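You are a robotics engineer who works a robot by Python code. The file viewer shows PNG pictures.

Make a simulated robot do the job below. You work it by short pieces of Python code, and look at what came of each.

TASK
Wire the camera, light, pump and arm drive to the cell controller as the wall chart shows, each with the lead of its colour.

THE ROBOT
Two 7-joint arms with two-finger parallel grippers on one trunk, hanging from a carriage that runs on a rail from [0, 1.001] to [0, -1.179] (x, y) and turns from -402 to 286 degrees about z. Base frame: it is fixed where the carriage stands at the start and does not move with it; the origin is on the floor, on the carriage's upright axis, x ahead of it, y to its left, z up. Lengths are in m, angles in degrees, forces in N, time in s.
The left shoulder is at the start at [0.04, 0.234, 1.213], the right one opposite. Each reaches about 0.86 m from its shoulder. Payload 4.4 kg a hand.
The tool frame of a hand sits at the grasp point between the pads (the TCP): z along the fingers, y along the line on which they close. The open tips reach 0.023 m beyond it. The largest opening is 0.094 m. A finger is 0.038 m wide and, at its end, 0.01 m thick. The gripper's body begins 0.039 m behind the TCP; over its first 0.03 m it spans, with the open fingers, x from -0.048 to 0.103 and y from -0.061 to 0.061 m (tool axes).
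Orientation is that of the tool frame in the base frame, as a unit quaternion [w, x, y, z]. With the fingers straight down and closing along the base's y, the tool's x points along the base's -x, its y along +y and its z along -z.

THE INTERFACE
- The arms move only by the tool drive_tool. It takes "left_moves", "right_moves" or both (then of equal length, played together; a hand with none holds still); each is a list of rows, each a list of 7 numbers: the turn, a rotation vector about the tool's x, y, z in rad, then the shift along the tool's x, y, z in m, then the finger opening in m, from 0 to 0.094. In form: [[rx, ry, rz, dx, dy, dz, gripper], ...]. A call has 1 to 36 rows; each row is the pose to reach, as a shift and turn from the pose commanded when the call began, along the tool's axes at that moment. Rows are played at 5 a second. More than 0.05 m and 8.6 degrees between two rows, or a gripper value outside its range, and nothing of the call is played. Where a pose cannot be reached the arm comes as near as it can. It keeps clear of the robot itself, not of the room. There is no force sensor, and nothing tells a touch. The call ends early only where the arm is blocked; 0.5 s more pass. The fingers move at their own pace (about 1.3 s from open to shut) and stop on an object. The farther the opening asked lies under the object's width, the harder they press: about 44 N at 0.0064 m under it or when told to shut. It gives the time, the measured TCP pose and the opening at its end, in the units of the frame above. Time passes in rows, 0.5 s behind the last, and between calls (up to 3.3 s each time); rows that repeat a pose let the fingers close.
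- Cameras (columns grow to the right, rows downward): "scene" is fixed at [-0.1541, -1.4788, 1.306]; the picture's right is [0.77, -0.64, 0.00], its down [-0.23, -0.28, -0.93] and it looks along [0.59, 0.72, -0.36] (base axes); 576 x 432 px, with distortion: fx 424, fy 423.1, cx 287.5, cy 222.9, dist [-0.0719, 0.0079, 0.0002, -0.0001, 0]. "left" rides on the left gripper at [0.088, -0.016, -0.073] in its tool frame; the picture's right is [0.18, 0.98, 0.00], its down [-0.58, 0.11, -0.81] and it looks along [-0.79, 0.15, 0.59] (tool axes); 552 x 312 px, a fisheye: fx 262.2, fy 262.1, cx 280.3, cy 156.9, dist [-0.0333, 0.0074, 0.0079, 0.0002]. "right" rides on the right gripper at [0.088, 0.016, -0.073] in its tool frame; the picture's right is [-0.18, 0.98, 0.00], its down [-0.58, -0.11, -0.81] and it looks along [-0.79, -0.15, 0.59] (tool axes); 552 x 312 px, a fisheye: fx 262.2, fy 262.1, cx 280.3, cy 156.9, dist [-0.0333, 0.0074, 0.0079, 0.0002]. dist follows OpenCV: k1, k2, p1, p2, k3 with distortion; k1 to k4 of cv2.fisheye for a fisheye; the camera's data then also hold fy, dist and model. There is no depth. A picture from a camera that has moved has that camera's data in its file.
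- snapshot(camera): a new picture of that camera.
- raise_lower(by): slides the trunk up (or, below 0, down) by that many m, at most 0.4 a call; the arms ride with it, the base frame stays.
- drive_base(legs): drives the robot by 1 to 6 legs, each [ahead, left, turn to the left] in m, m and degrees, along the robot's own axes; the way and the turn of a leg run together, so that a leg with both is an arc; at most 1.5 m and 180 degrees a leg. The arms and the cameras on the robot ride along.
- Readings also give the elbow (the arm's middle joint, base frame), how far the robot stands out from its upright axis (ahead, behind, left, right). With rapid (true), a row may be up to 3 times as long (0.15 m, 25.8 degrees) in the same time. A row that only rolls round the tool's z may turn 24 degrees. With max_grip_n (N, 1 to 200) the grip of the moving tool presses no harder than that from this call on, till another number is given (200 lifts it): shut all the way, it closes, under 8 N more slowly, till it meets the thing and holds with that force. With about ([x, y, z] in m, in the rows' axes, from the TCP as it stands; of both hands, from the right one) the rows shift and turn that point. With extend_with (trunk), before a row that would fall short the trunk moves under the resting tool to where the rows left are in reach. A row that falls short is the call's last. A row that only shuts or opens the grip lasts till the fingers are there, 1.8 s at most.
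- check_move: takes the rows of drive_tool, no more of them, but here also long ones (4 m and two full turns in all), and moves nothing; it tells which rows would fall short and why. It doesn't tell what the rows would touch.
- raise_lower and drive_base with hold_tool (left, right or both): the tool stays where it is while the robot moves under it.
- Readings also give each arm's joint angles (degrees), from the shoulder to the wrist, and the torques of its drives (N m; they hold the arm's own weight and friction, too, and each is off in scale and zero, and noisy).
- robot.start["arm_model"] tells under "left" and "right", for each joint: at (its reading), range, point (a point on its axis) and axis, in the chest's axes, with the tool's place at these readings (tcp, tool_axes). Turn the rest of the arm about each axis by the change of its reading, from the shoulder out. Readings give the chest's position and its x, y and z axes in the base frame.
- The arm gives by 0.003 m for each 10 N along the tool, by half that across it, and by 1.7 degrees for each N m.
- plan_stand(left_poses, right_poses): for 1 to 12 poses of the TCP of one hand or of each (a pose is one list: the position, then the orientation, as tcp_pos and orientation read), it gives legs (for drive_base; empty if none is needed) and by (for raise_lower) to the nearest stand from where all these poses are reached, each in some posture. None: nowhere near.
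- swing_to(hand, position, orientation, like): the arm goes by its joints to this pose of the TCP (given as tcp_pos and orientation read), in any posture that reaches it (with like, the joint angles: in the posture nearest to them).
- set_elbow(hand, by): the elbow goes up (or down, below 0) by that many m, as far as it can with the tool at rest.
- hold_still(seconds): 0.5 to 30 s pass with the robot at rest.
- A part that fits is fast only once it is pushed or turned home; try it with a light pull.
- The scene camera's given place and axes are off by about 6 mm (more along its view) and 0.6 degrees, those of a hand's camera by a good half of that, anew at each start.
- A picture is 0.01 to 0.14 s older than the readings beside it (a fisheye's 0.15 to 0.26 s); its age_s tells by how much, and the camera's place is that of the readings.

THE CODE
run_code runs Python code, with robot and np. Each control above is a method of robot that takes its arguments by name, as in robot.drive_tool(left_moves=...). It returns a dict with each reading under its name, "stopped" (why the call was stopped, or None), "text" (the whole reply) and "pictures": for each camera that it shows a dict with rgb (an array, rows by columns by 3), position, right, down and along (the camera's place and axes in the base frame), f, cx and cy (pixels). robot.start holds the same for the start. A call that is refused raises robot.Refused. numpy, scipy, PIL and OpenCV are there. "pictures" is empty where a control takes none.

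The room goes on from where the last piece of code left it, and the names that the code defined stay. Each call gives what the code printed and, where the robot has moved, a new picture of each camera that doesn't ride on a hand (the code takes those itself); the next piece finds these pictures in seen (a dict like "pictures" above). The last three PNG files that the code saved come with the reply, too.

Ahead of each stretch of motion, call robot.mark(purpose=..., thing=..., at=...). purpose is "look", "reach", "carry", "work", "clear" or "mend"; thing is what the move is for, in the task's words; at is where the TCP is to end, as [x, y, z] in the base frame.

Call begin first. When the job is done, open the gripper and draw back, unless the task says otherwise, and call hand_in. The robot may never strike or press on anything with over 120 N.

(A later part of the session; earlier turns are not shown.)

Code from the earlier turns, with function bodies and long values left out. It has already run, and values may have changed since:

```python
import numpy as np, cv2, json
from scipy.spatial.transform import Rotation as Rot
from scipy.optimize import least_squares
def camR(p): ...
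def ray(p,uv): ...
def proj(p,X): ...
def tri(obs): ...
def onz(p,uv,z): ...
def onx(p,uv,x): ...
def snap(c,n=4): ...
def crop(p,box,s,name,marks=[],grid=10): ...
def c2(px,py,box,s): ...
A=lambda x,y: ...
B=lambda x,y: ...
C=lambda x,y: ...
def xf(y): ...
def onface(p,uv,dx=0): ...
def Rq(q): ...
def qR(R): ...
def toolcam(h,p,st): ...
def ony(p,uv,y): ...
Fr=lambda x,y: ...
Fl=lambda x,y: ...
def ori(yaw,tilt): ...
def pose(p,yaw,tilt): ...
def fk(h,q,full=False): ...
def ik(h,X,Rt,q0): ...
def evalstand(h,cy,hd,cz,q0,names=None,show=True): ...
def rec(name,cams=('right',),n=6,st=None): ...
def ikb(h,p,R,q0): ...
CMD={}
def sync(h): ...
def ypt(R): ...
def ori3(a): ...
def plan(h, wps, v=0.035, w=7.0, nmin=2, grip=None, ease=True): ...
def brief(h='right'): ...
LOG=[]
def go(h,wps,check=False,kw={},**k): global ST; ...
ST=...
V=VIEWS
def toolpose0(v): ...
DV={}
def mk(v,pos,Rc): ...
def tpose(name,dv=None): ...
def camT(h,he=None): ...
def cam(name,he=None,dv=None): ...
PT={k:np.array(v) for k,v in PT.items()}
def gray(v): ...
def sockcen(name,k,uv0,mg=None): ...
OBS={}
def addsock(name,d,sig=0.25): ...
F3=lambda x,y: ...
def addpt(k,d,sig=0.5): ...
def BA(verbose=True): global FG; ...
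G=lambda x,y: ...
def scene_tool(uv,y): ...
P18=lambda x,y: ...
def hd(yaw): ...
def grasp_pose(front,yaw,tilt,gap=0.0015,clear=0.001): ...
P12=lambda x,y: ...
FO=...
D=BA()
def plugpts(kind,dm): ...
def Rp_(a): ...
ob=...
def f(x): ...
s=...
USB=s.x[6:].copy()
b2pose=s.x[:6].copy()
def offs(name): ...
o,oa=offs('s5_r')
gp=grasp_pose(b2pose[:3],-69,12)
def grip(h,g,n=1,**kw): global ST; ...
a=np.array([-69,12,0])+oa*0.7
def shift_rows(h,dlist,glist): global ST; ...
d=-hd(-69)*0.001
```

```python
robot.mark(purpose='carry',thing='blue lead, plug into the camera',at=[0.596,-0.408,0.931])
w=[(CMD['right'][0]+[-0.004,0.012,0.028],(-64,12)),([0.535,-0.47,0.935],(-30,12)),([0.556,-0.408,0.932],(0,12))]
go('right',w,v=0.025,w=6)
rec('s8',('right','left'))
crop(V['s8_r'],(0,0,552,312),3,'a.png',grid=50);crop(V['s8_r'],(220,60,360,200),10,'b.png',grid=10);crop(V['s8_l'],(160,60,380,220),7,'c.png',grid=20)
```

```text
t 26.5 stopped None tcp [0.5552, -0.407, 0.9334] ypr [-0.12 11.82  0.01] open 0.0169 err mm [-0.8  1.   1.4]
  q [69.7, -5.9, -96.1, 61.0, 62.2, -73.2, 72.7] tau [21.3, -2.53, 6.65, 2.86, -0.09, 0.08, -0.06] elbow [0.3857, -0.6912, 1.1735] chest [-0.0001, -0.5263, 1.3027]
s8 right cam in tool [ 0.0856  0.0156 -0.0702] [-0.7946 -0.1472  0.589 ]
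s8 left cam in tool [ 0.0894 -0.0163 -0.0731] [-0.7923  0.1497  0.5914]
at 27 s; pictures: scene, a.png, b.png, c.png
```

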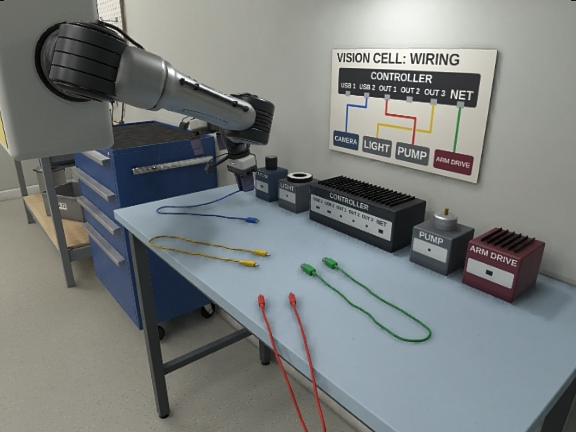

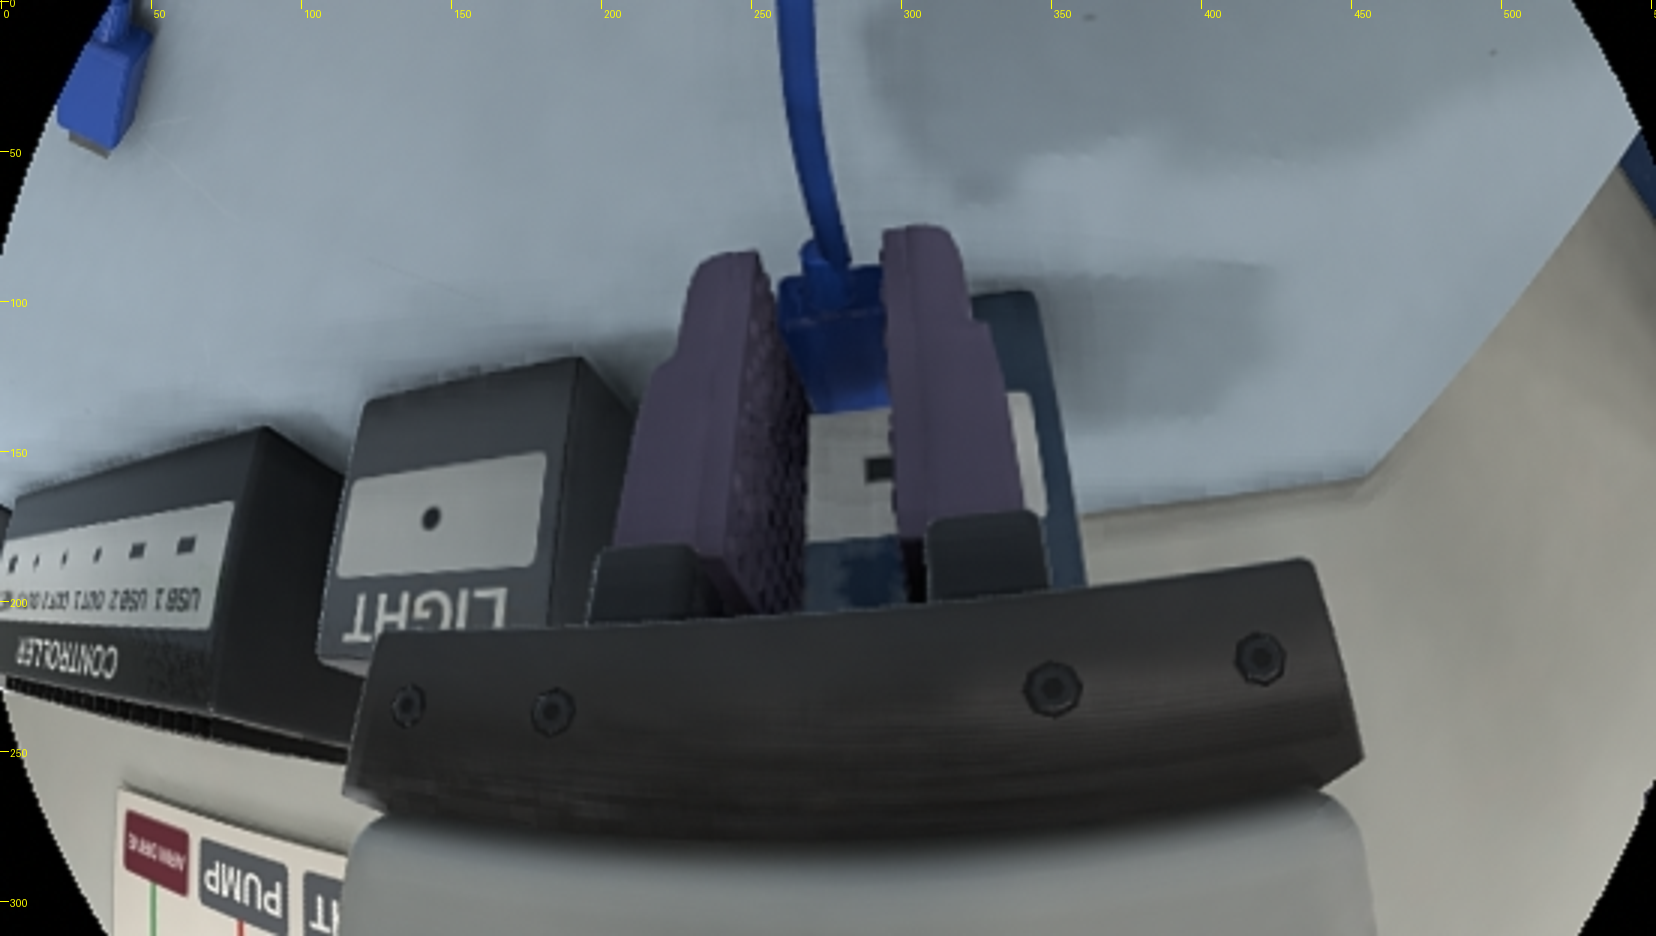

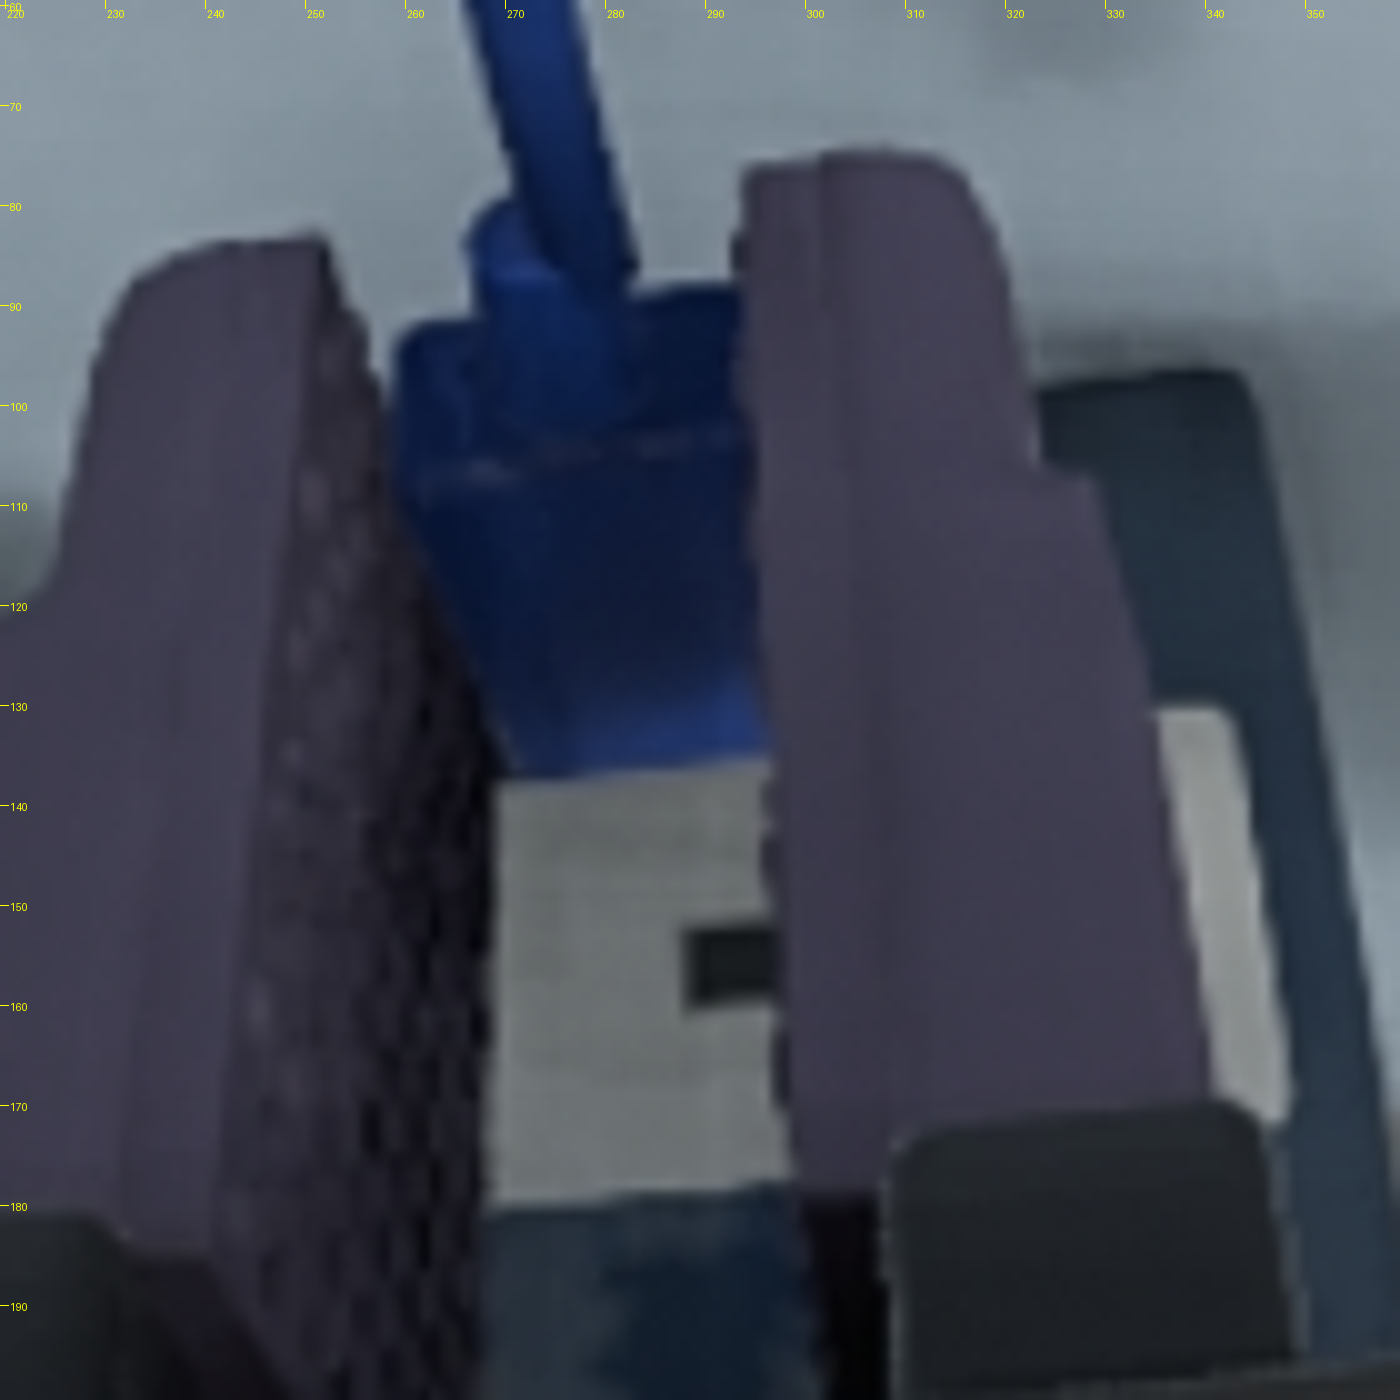

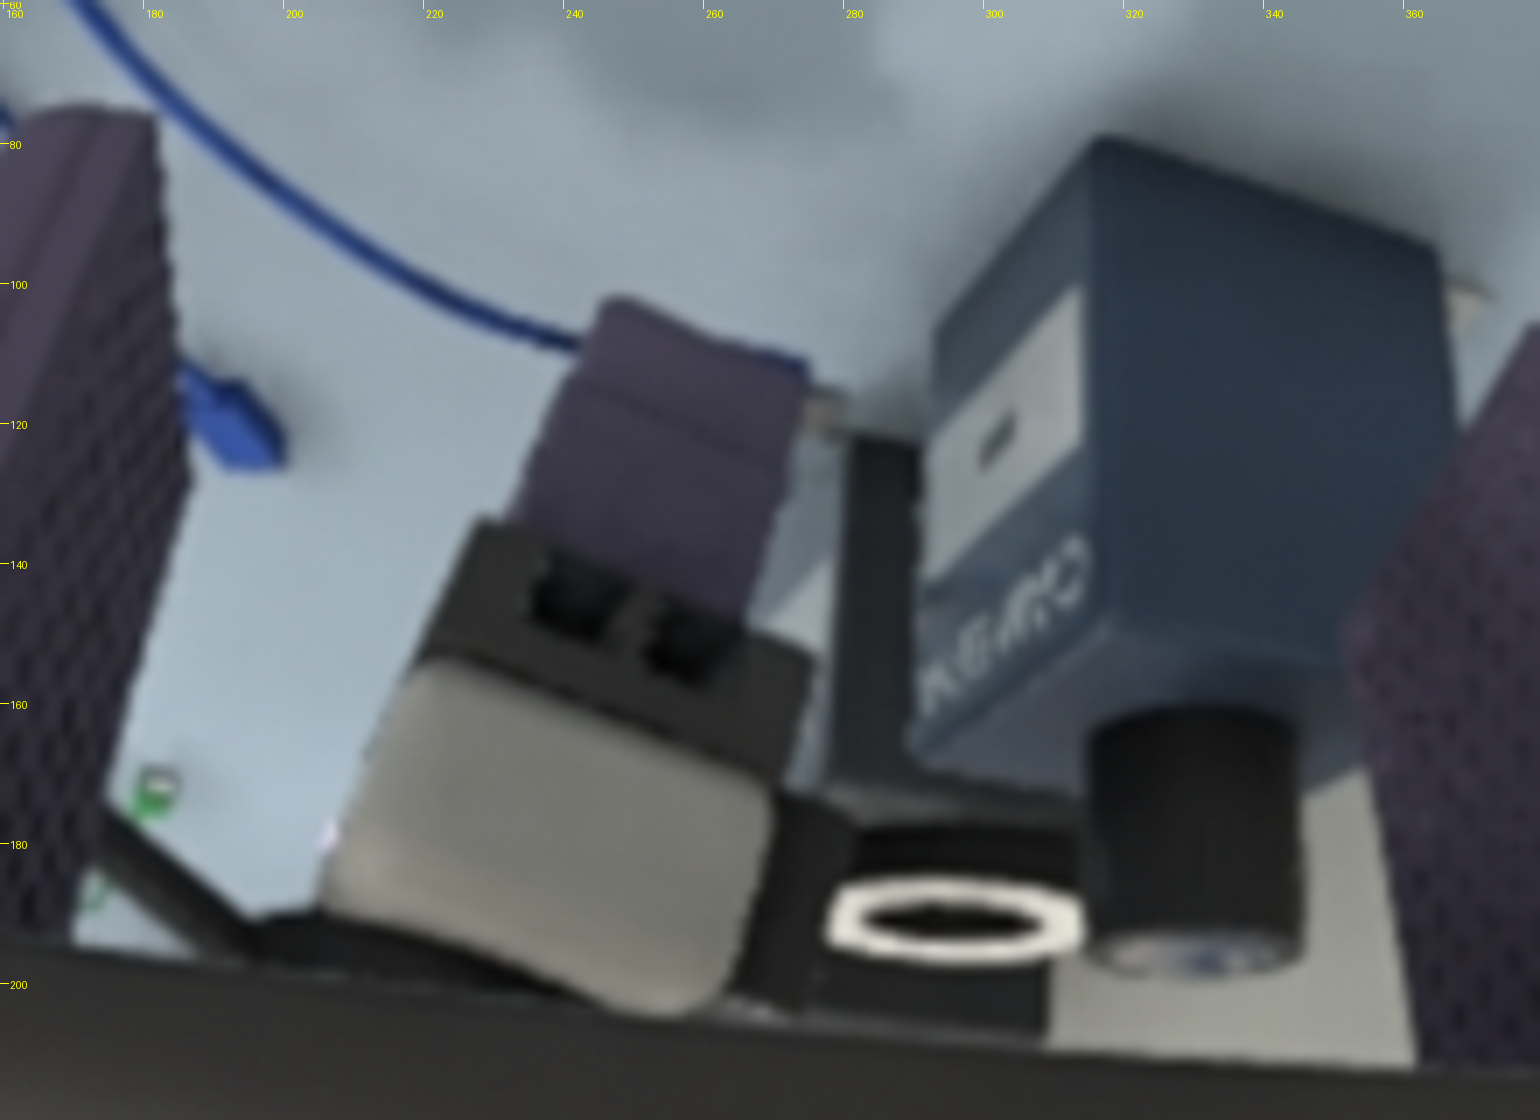

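```python
c4=cam('s4_r')
X=np.array([onx(c4,c2(*u,(340,0),8),PT['cam'][0]) for u in [(786,143),(806,162),(848,71),(868,90)]]);print(X-PT['cam'])
addsock('s8_r',{'light':F3(431,517),'usb1':F3(186,544),'usb2':F3(137,551),'out1':F3(97,555),'out2':F3(65,559)})
addpt('lightBL',{'s8_r':F3(582,356)},0.8);addpt('lightBR',{'s8_r':F3(363,402)},0.8);addpt('ctrlBL',{'s8_r':F3(267,425)},0.8)
addsock('s8_l',{'cam':c2(997,441,(160,60),7)},0.3)
addpt('camBL',{'s8_l':c2(1104,132,(160,60),7),'s3_l':F3(953,236),'s8_r':c2(1248,366,(220,60),10),'s0_s':A(78,288),'s2_l':F3(1081,155)},0.8)
addpt('camBR',{'s8_l':c2(934,330,(160,60),7)},0.8);addpt('lightBL',{'s8_l':c2(846,426,(160,60),7)},0.8)
addpt('T_s5',{'s8_r':F3(1090,17),'s8_l':F3(775,161),'s3_l':F3(775,161)},0.5)
addpt('T_s6',{'s8_r':F3(1493,52),'s8_l':F3(636,42),'s3_l':F3(637,42)},0.5)
for k in ('T_s5','T_s6'): print(tri([(cam(n),o[0]) for (n,kk),o in OBS.items() if kk==k]))
c8=cam('s8_r');Q10=lambda x,y:c2(x,y,(220,60),10)
print([onx(c8,Q10(*u),PT['cam'][0])-PT['cam'] for u in [(683,928),(688,1013)]])
crop(V['s8_l'],(255,95,325,145),20,'a.png',grid=5)
crop(V['s8_r'],(260,120,320,170),24,'b.png',grid=5)
```

```text
[[ 0.     -0.0073 -0.0028]
 [ 0.     -0.0073  0.0032]
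 [ 0.      0.0071 -0.0025]
 [ 0.      0.0068  0.0034]]
(array([ 0.5394, -0.3562,  0.8623]), [array([ 0. , -0.2]), array([0.4, 0.1]), array([-0.4, -0. ])])
(array([ 0.4921, -0.2934,  0.8963]), [array([ 25.6, -46.5]), array([11.7,  8.7]), array([10.6,  8.6])])
[array([ 0.    , -0.0039, -0.0026]), array([ 0.    , -0.0039,  0.0038])]
at 27 s; pictures: a.png, b.png
```

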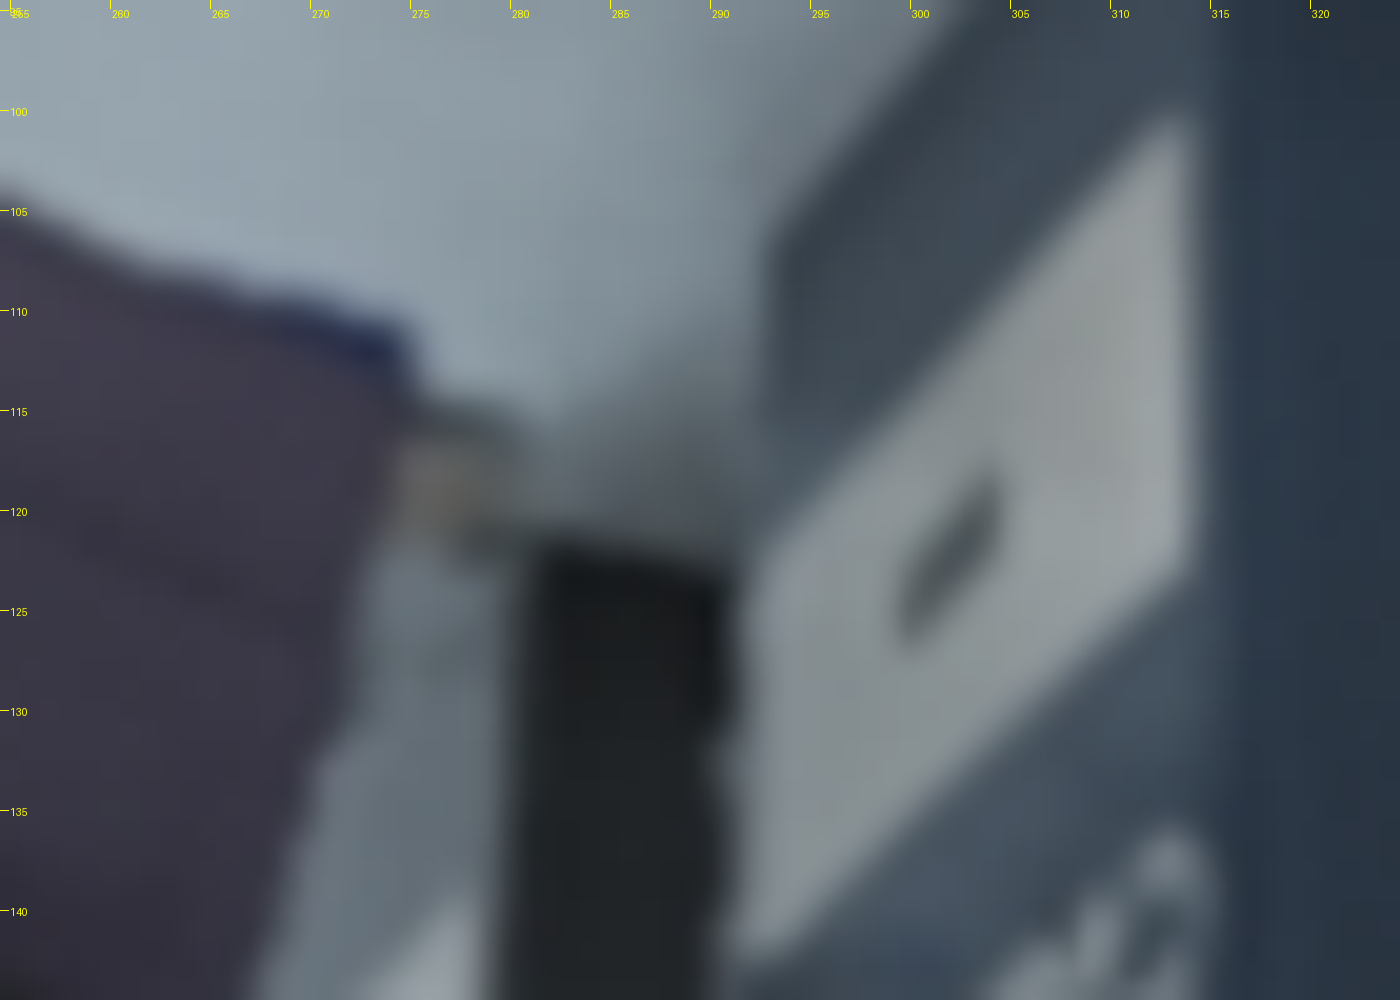

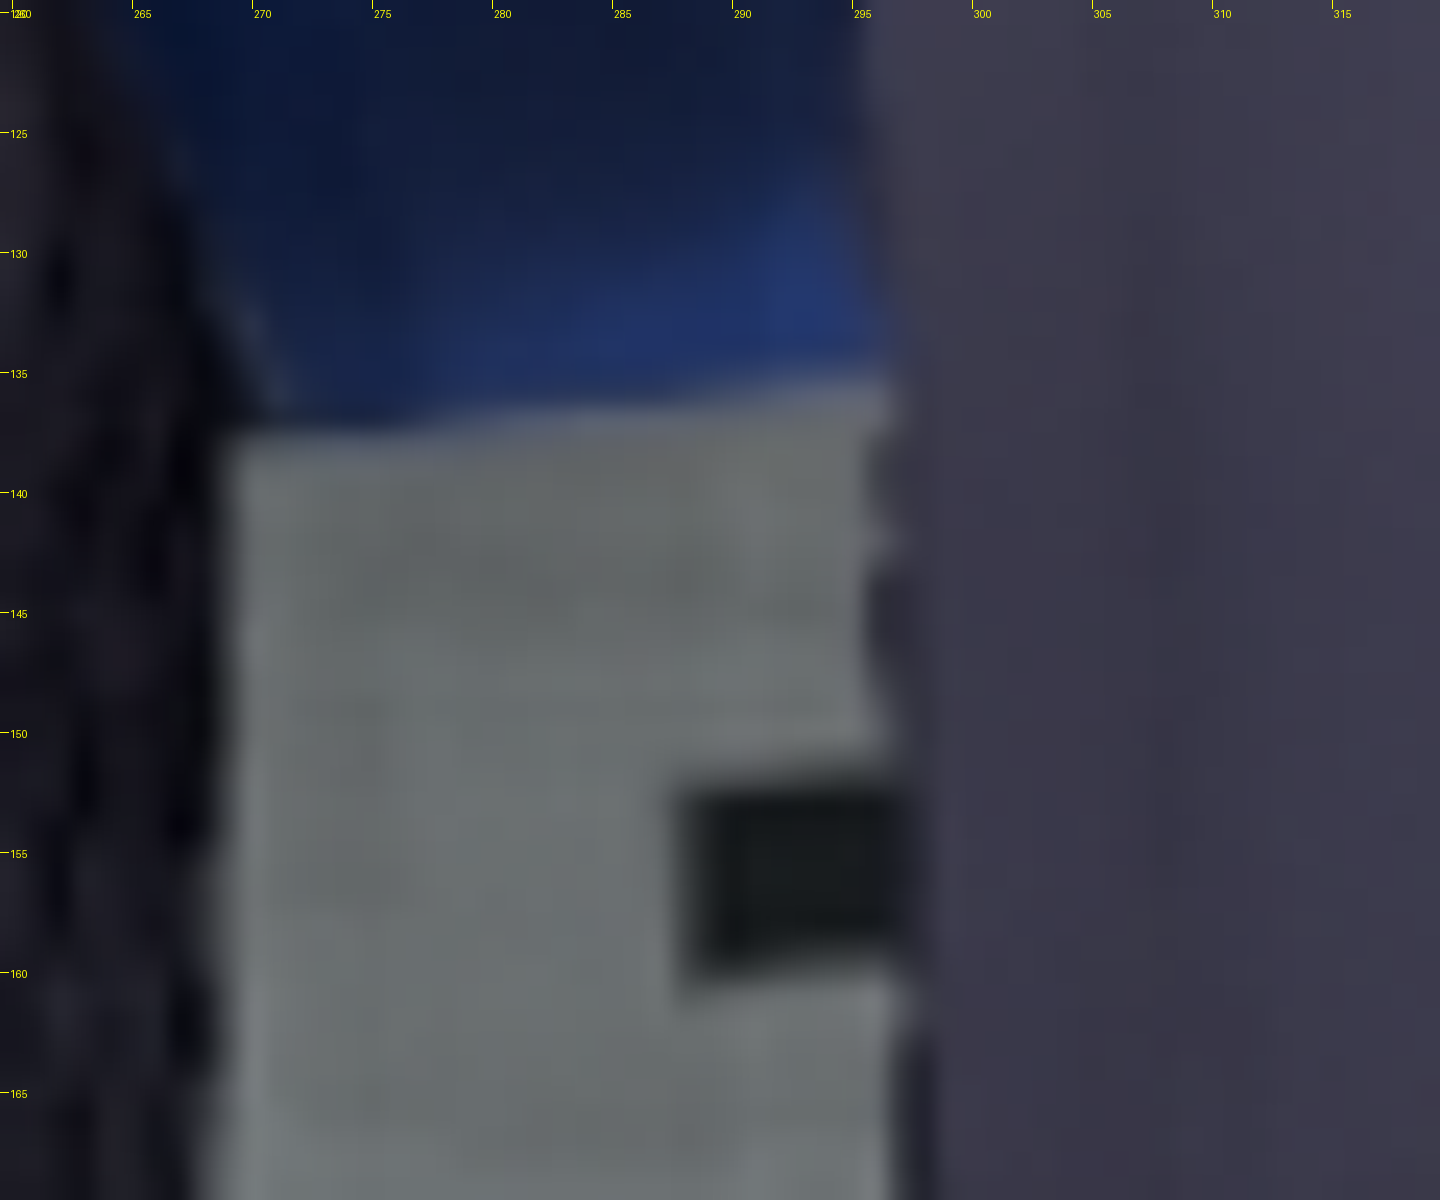

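```python
def droppt(k):
    for kk in [kk for kk in OBS if kk[1]==k]: del OBS[kk]
    PT.pop(k,None)
droppt('T_s6')
D=BA();print(D['s8_r'],D['s8_l'],D['s4_r'],sep='\n')
c8=cam('s8_r')
print([onx(c8,Q10(*u),PT['cam'][0])-PT['cam'] for u in [(683,928),(688,1013)]])
for n in ('s4_r','s5_r','s8_r','s8_l','s3_l'): print(n,np.round(DV[n][:3]*1000,1),np.round(np.degrees(DV[n][3:]),2),tpose(n)[0],ypt(tpose(n)[1]),V[n]['tcp'])
```

```text
cost 147.2 dof 163
right [-1.6 -0.3  1.1] [-0.02 -0.05 -0.34] +- [0.4 0.2 0.8] [0.07 0.08 0.06]
left [ 4.2 -0.7 -0.2] [ 0.23 -0.1  -0.47] +- [0.4 0.2 0.8] [0.07 0.08 0.08]
scene [ -7.  -15.8   0.3] [-0.26  0.07  0.32] +- [4.4 2.4 3.8] [0.12 0.23 0.17]
FG [ 0.0183  0.0218 -0.0306  0.0014]
T_s1 [ 0.3495 -0.4971  0.862 ] [0.8 1.  1.1]
T_s2 [ 0.361  -0.5557  0.8617] [0.8 0.8 1.2]
T_s3 [ 0.4287 -0.5665  0.8623] [0.6 0.9 1.2]
T_s4 [ 0.5806 -0.7329  0.8604] [0.8 2.2 1.5]
T_s5 [ 0.5394 -0.3561  0.8618] [0.5 0.5 0.9]
b1top [ 0.4929 -0.5834  0.8695] [0.9 1.2 1.5]
b2fl [ 0.545  -0.5777  0.8717] [0.6 1.5 1.5]
b2fr [ 0.561  -0.5701  0.8729] [0.7 1.5 1.5]
b2top [ 0.549  -0.5612  0.8702] [1.  1.2 1.5]
cam [ 0.62   -0.4066  0.9101] [0.4 0.5 0.9]
camBL [ 0.6217 -0.3672  0.8634] [0.8 0.7 1.1]
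camBR [ 0.6223 -0.4446  0.8638] [0.8 0.8 1.2]
ctrlBL [ 0.623  -0.6378  0.8632] [0.9 1.  1.2]
drive [ 0.6198 -1.1778  0.9089] [3.  0.9 2.1]
light [ 0.62   -0.5365  0.91  ] [0.4 0.5 0.8]
lightBL [ 0.6217 -0.4924  0.864 ] [0.8 0.6 1.1]
lightBR [ 0.6219 -0.58    0.864 ] [0.9 0.9 1.2]
net [ 0.621  -0.8993  0.9089] [0.9 0.8 1.1]
out1 [ 0.6209 -0.7642  0.9093] [0.6 0.7 0.9]
out2 [ 0.6211 -0.8089  0.909 ] [0.6 0.7 1. ]
out3 [ 0.6207 -0.8544  0.9091] [0.9 0.8 1.1]
pump [ 0.6212 -1.037   0.9082] [1.2 0.8 1.2]
tcorner [ 0.203  -0.1857  0.8586] [3.  6.1 4.7]
usb1 [ 0.6205 -0.674   0.9096] [0.5 0.6 0.9]
usb2 [ 0.6207 -0.719   0.9094] [0.5 0.6 0.9]
{'light': [0.1, 0.1], 'usb1': [-0.1, -0.0], 'usb2': [-0.2, -0.1], 'out1': [-0.3, -0.1], 'out2': [-0.3, -0.2], 'lightBL': [0.1, 0.3], 'lightBR': [0.4, 0.3], 'ctrlBL': [0.0, 0.6], 'camBL': [-0.9, 0.2], 'T_s5': [-0.1, 0.4]}
{'cam': [0.4, 0.1], 'camBL': [-0.1, -0.6], 'camBR': [0.4, 0.4], 'lightBL': [1.0, 0.7], 'T_s5': [-0.4, -0.4]}
{'cam': [-0.1, -0.3], 'usb1': [0.1, -0.0], 'usb2': [0.3, -0.0], 'out1': [0.3, -0.1], 'out2': [0.3, 0.2], 'light': [-0.1, 0.0], 'ctrlBL': [-0.1, -0.1], 'lightBL': [-0.5, -0.6], 'lightBR': [-0.6, 0.3], 'camBR': [-0.0, -0.4], 'b2top': [0.2, -0.1], 'b1top': [0.2, -0.3], 'T_s2': [-0.0, -0.1], 'T_s3': [0.0, 0.0], 'T_s4': [0.1, 0.1], 'b2fl': [0.1, 0.1], 'b2fr': [-0.1, -0.1]}
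[array([ 0.    , -0.0066, -0.0032]), array([ 0.    , -0.0065,  0.0032])]
s4_r [ 0.4  0.8 -0.5] [0.03 0.   0.16] [ 0.4708 -0.49    1.0793] [-55.029   -0.2491   0.0177] [ 0.4698 -0.4911  1.0802]
s5_r [-0.1 -0.  -0.2] [0.   0.01 0.  ] [ 0.5361 -0.5339  0.9218] [-67.6985  12.0236   0.0755] [ 0.5357 -0.5346  0.9218]
s8_r [-0.6 -0.8  0.3] [ 0.01 -0.01 -0.17] [ 0.5561 -0.408   0.9327] [-0.29   11.9543  0.0483] [ 0.5552 -0.407   0.9334]
s8_l [0.4 0.2 0. ] [ 0.   -0.02  0.04] [ 0.5319 -0.2411  1.0286] [-79.73    14.906   -0.0537] [ 0.5318 -0.242   1.0287]
s3_l [-0.1 -0.2  0.3] [-0.03 -0.   -0.01] [ 0.5314 -0.2409  1.0286] [-79.7133  14.9332   0.0172] [ 0.5317 -0.241   1.0286]
at 27 s; pictures: none, as the robot has not moved
```

```python
H12=lambda x,y:c2(x,y,(220,60),12)
ob6=[('bbr',H12(455,374)),('bbl',H12(889,320)),('btr',H12(456,572)),('btl',H12(918,512)),('ftr',H12(600,934)),('ftl',H12(997,886)),('ttr',H12(688,956)),('ttl',H12(942,922))]
ob7=[('bbr',H12(470,388)),('btr',H12(470,585)),('ftr',H12(618,944)),('ttr',H12(708,959))]
L20=lambda x,y:c2(x,y,(255,95),20)
def fitall(show=True):
    t6,R6=tpose('s6_r')
    def f(x):
        P=plugpts('usb',x[6:12]);R=Rp_(x[3:6]);r=[]
        for n,k,uv in ob: r.append((proj(cam(n),x[:3]+R.apply(P[k]))-uv)/0.4)
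        c6=cam('s6_r',dv=x[12:18])
        for k,uv in ob6: r.append((proj(c6,x[:3]+R.apply(P[k]))-uv)/0.5)
        r+= [x[12:15]/0.0005,x[15:18]/0.001,x[4:6]/0.7,[(x[11]-0.0045)/0.0002]]
        return np.concatenate(r)
    s=least_squares(f,np.r_[b2pose,USB,np.zeros(6)],x_scale=np.r_[[1e-3]*3,[1]*3,[1e-3]*12]);print(s.x,2*s.cost)
    t6,R6=tpose('s6_r',s.x[12:18])
    print('plug in tool (s6), level frame',s.x[:3]-t6,Rot.from_euler('z',69,degrees=True).apply(s.x[:3]-t6),ypt(R6))
    return s.x,t6,R6
x6,t6,R6=fitall()
USB=x6[6:12]
pin=R6.inv().apply(x6[:3]-t6);Rin=R6.inv()*Rp_(x6[3:6])
ct=camT('right');P=plugpts('usb',USB)
for k,uv in ob7: print(k,proj(ct,pin+Rin.apply(P[k]))-uv)
```

```text
[  0.5533  -0.5746   0.867  -69.2702  -0.0836   0.1652   0.0284   0.0175   0.0096   0.008    0.0122   0.0045  -0.0009   0.0002  -0.0002   0.
   0.       0.0001] 28.134440071131042
plug in tool (s6), level frame [ 0.0078 -0.0206 -0.0208] [ 0.022  -0.0001 -0.0208] [-68.9422  12.0059   0.071 ]
bbr [-1.5316 -1.0107]
btr [-1.8049 -0.9217]
ftr [-1.3099 -1.1879]
ttr [-1.4146 -0.3246]
at 27 s; pictures: none, as the robot has not moved
```

```python
def fit_inhand(obs,pin0,Rin0,dm,tilt,sig=(0.002,0.002,0.0003),sa=(0.5,0.7,0.5),Pf=None):
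    ct=camT('right');P=Pf or plugpts('usb',dm);Rl=ori(0,tilt)
    def un(x): return pin0+Rl.inv().apply(x[:3]),Rin0*Rp_(x[3:])
    def f(x):
        p,R=un(x);return np.r_[np.concatenate([(proj(ct,p+R.apply(P[k]))-uv)/0.4 for k,uv in obs]),x[:3]/sig,x[3:]/sa]
    s=least_squares(f,np.zeros(6),x_scale=np.r_[[1e-3]*3,[1]*3]);p,R=un(s.x)
    print('in hand (level frame)',Rl.apply(p),np.round((Rl*R).as_euler('ZYX',degrees=True),2),'res',np.round(s.fun[:-6]*.4,1))
    return p,R
pin,Rin=fit_inhand(ob7,pin,Rin,USB,12)
def tipworld(name,Lt):
    t,R=tpose(name);return t+R.apply(pin+Rin.apply([Lt,0,0])),(R*Rin).as_euler('ZYX',degrees=True)
tip,ang=tipworld('s8_r',USB[3]);print('tip',tip,ang,'socket',PT['cam'],'diff mm',(PT['cam']-tip)*1000)
t,R=tpose('s8_r')
crop(V['s8_l'],(255,95,325,145),20,'a.png',grid=5,marks=[proj(cam('s8_l'),t+R.apply(pin+Rin.apply(P[k]))) for k in ('fbl','ttl','ttr','tbl','ftr')]+[proj(cam('s8_l'),PT['cam']+[0,a*.0071,b*.003]) for a in(-1,1) for b in (-1,1)])
```

```text
in hand (level frame) [ 0.0229  0.0004 -0.0208] [-0.31 -0.05  0.01] res [ 0.1  0.  -0.1  0.1  0.1 -0.5 -0.1  0.3]
tip [ 0.587  -0.4077  0.9119] [-0.5907 -0.0088  0.0563] socket [ 0.62   -0.4066  0.9101] diff mm [33.0115  1.1609 -1.8096]
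at 27 s; pictures: a.png
```

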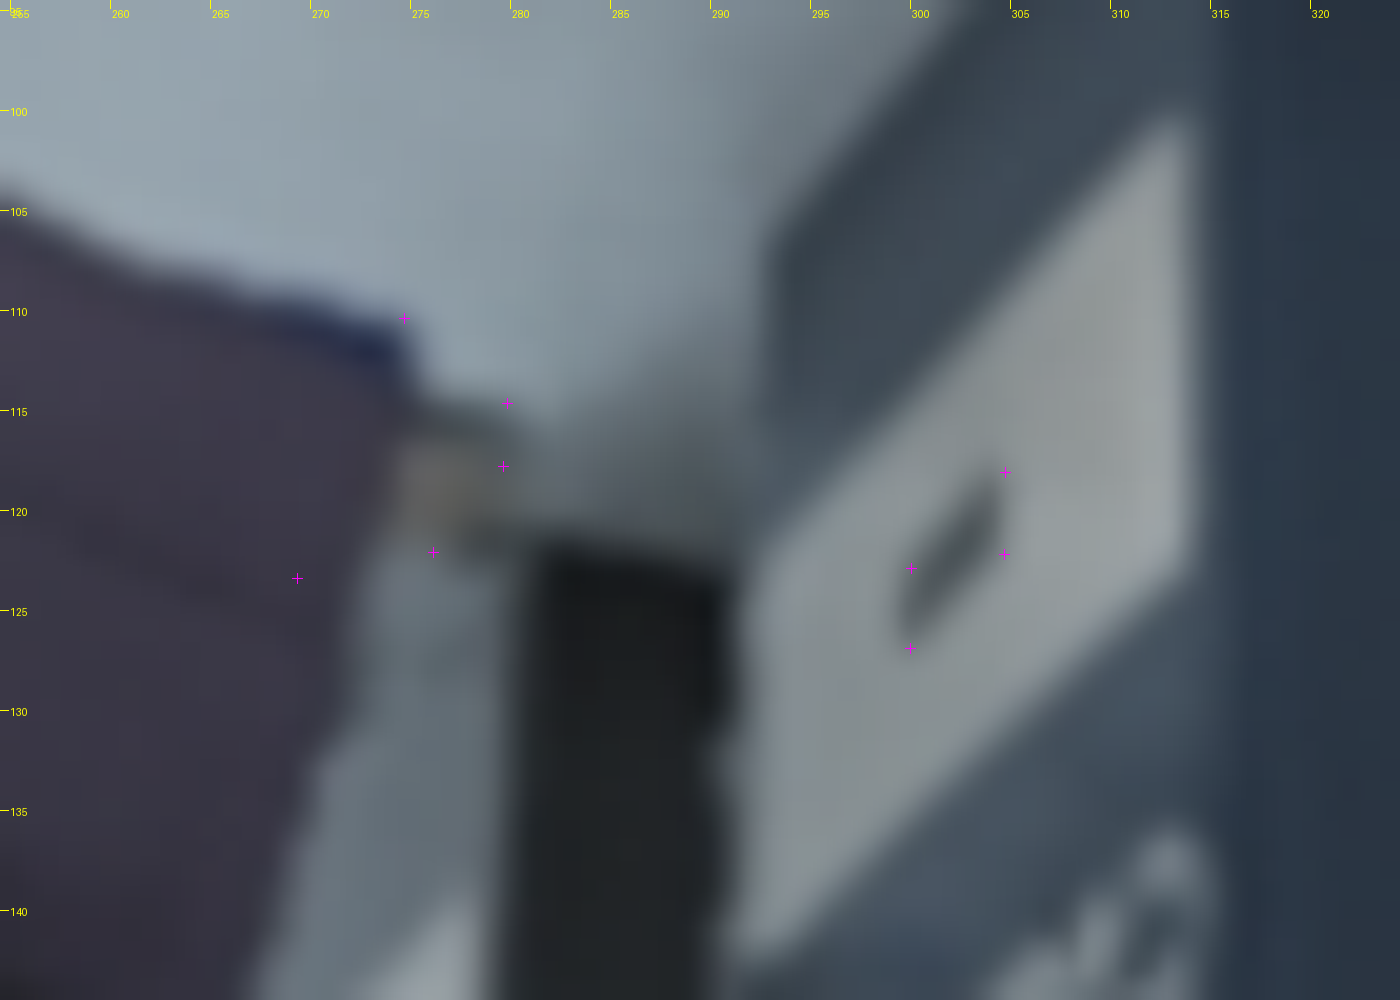

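```python
def nudge(d,da=(0,0,0),**k):
    go('right',[(CMD['right'][0]+np.array(d),ypt(CMD['right'][1])+np.array(da))],**k)
nudge([0.027,0.0012,-0.0016],(0.45,0,0),v=0.01)
rec('s9',('right','left'))
tip,ang=tipworld('s9_r',USB[3]);print('tip',tip,ang,'diff mm',(PT['cam']-tip)*1000)
t,R=tpose('s9_r')
crop(V['s9_l'],(255,95,325,145),20,'a.png',grid=5,marks=[proj(cam('s9_l'),t+R.apply(pin+Rin.apply(P[k]))) for k in ('fbl','ttl','ttr','tbl','ftr')]+[proj(cam('s9_l'),PT['cam']+[0,a*.0071,b*.003]) for a in(-1,1) for b in (-1,1)])
crop(V['s9_r'],(260,120,320,170),24,'b.png',grid=5,marks=[proj(camT('right'),pin+Rin.apply(P[k])) for k in ('ttl','ttr')]+[proj(cam('s9_r'),PT['cam']+[0,a*.0071,b*.003]) for a in(-1,1) for b in (-1,1)])
crop(V['s9_r'],(0,0,552,312),3,'c.png',grid=50)
```

```text
t 27.6 stopped None tcp [0.5835, -0.4074, 0.9298] ypr [ 0.47 11.71 -0.05] open 0.0169 err mm [ 0.5 -0.6 -0.6]
  q [69.4, -8.7, -94.7, 51.9, 63.5, -71.4, 65.8] tau [22.5, -2.78, 6.02, 2.76, -0.09, 0.15, -0.06] elbow [0.3808, -0.6742, 1.1707] chest [0.0, -0.5263, 1.3027]
s9 right cam in tool [ 0.0867  0.0183 -0.0729] [-0.7936 -0.148   0.5903]
s9 left cam in tool [ 0.0893 -0.0162 -0.073 ] [-0.7924  0.1499  0.5914]
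tip [ 0.615  -0.4056  0.9091] [0.1164 0.153  0.0131] diff mm [ 5.0272 -0.9558  0.9925]
at 28 s; pictures: scene, a.png, b.png, c.png
```

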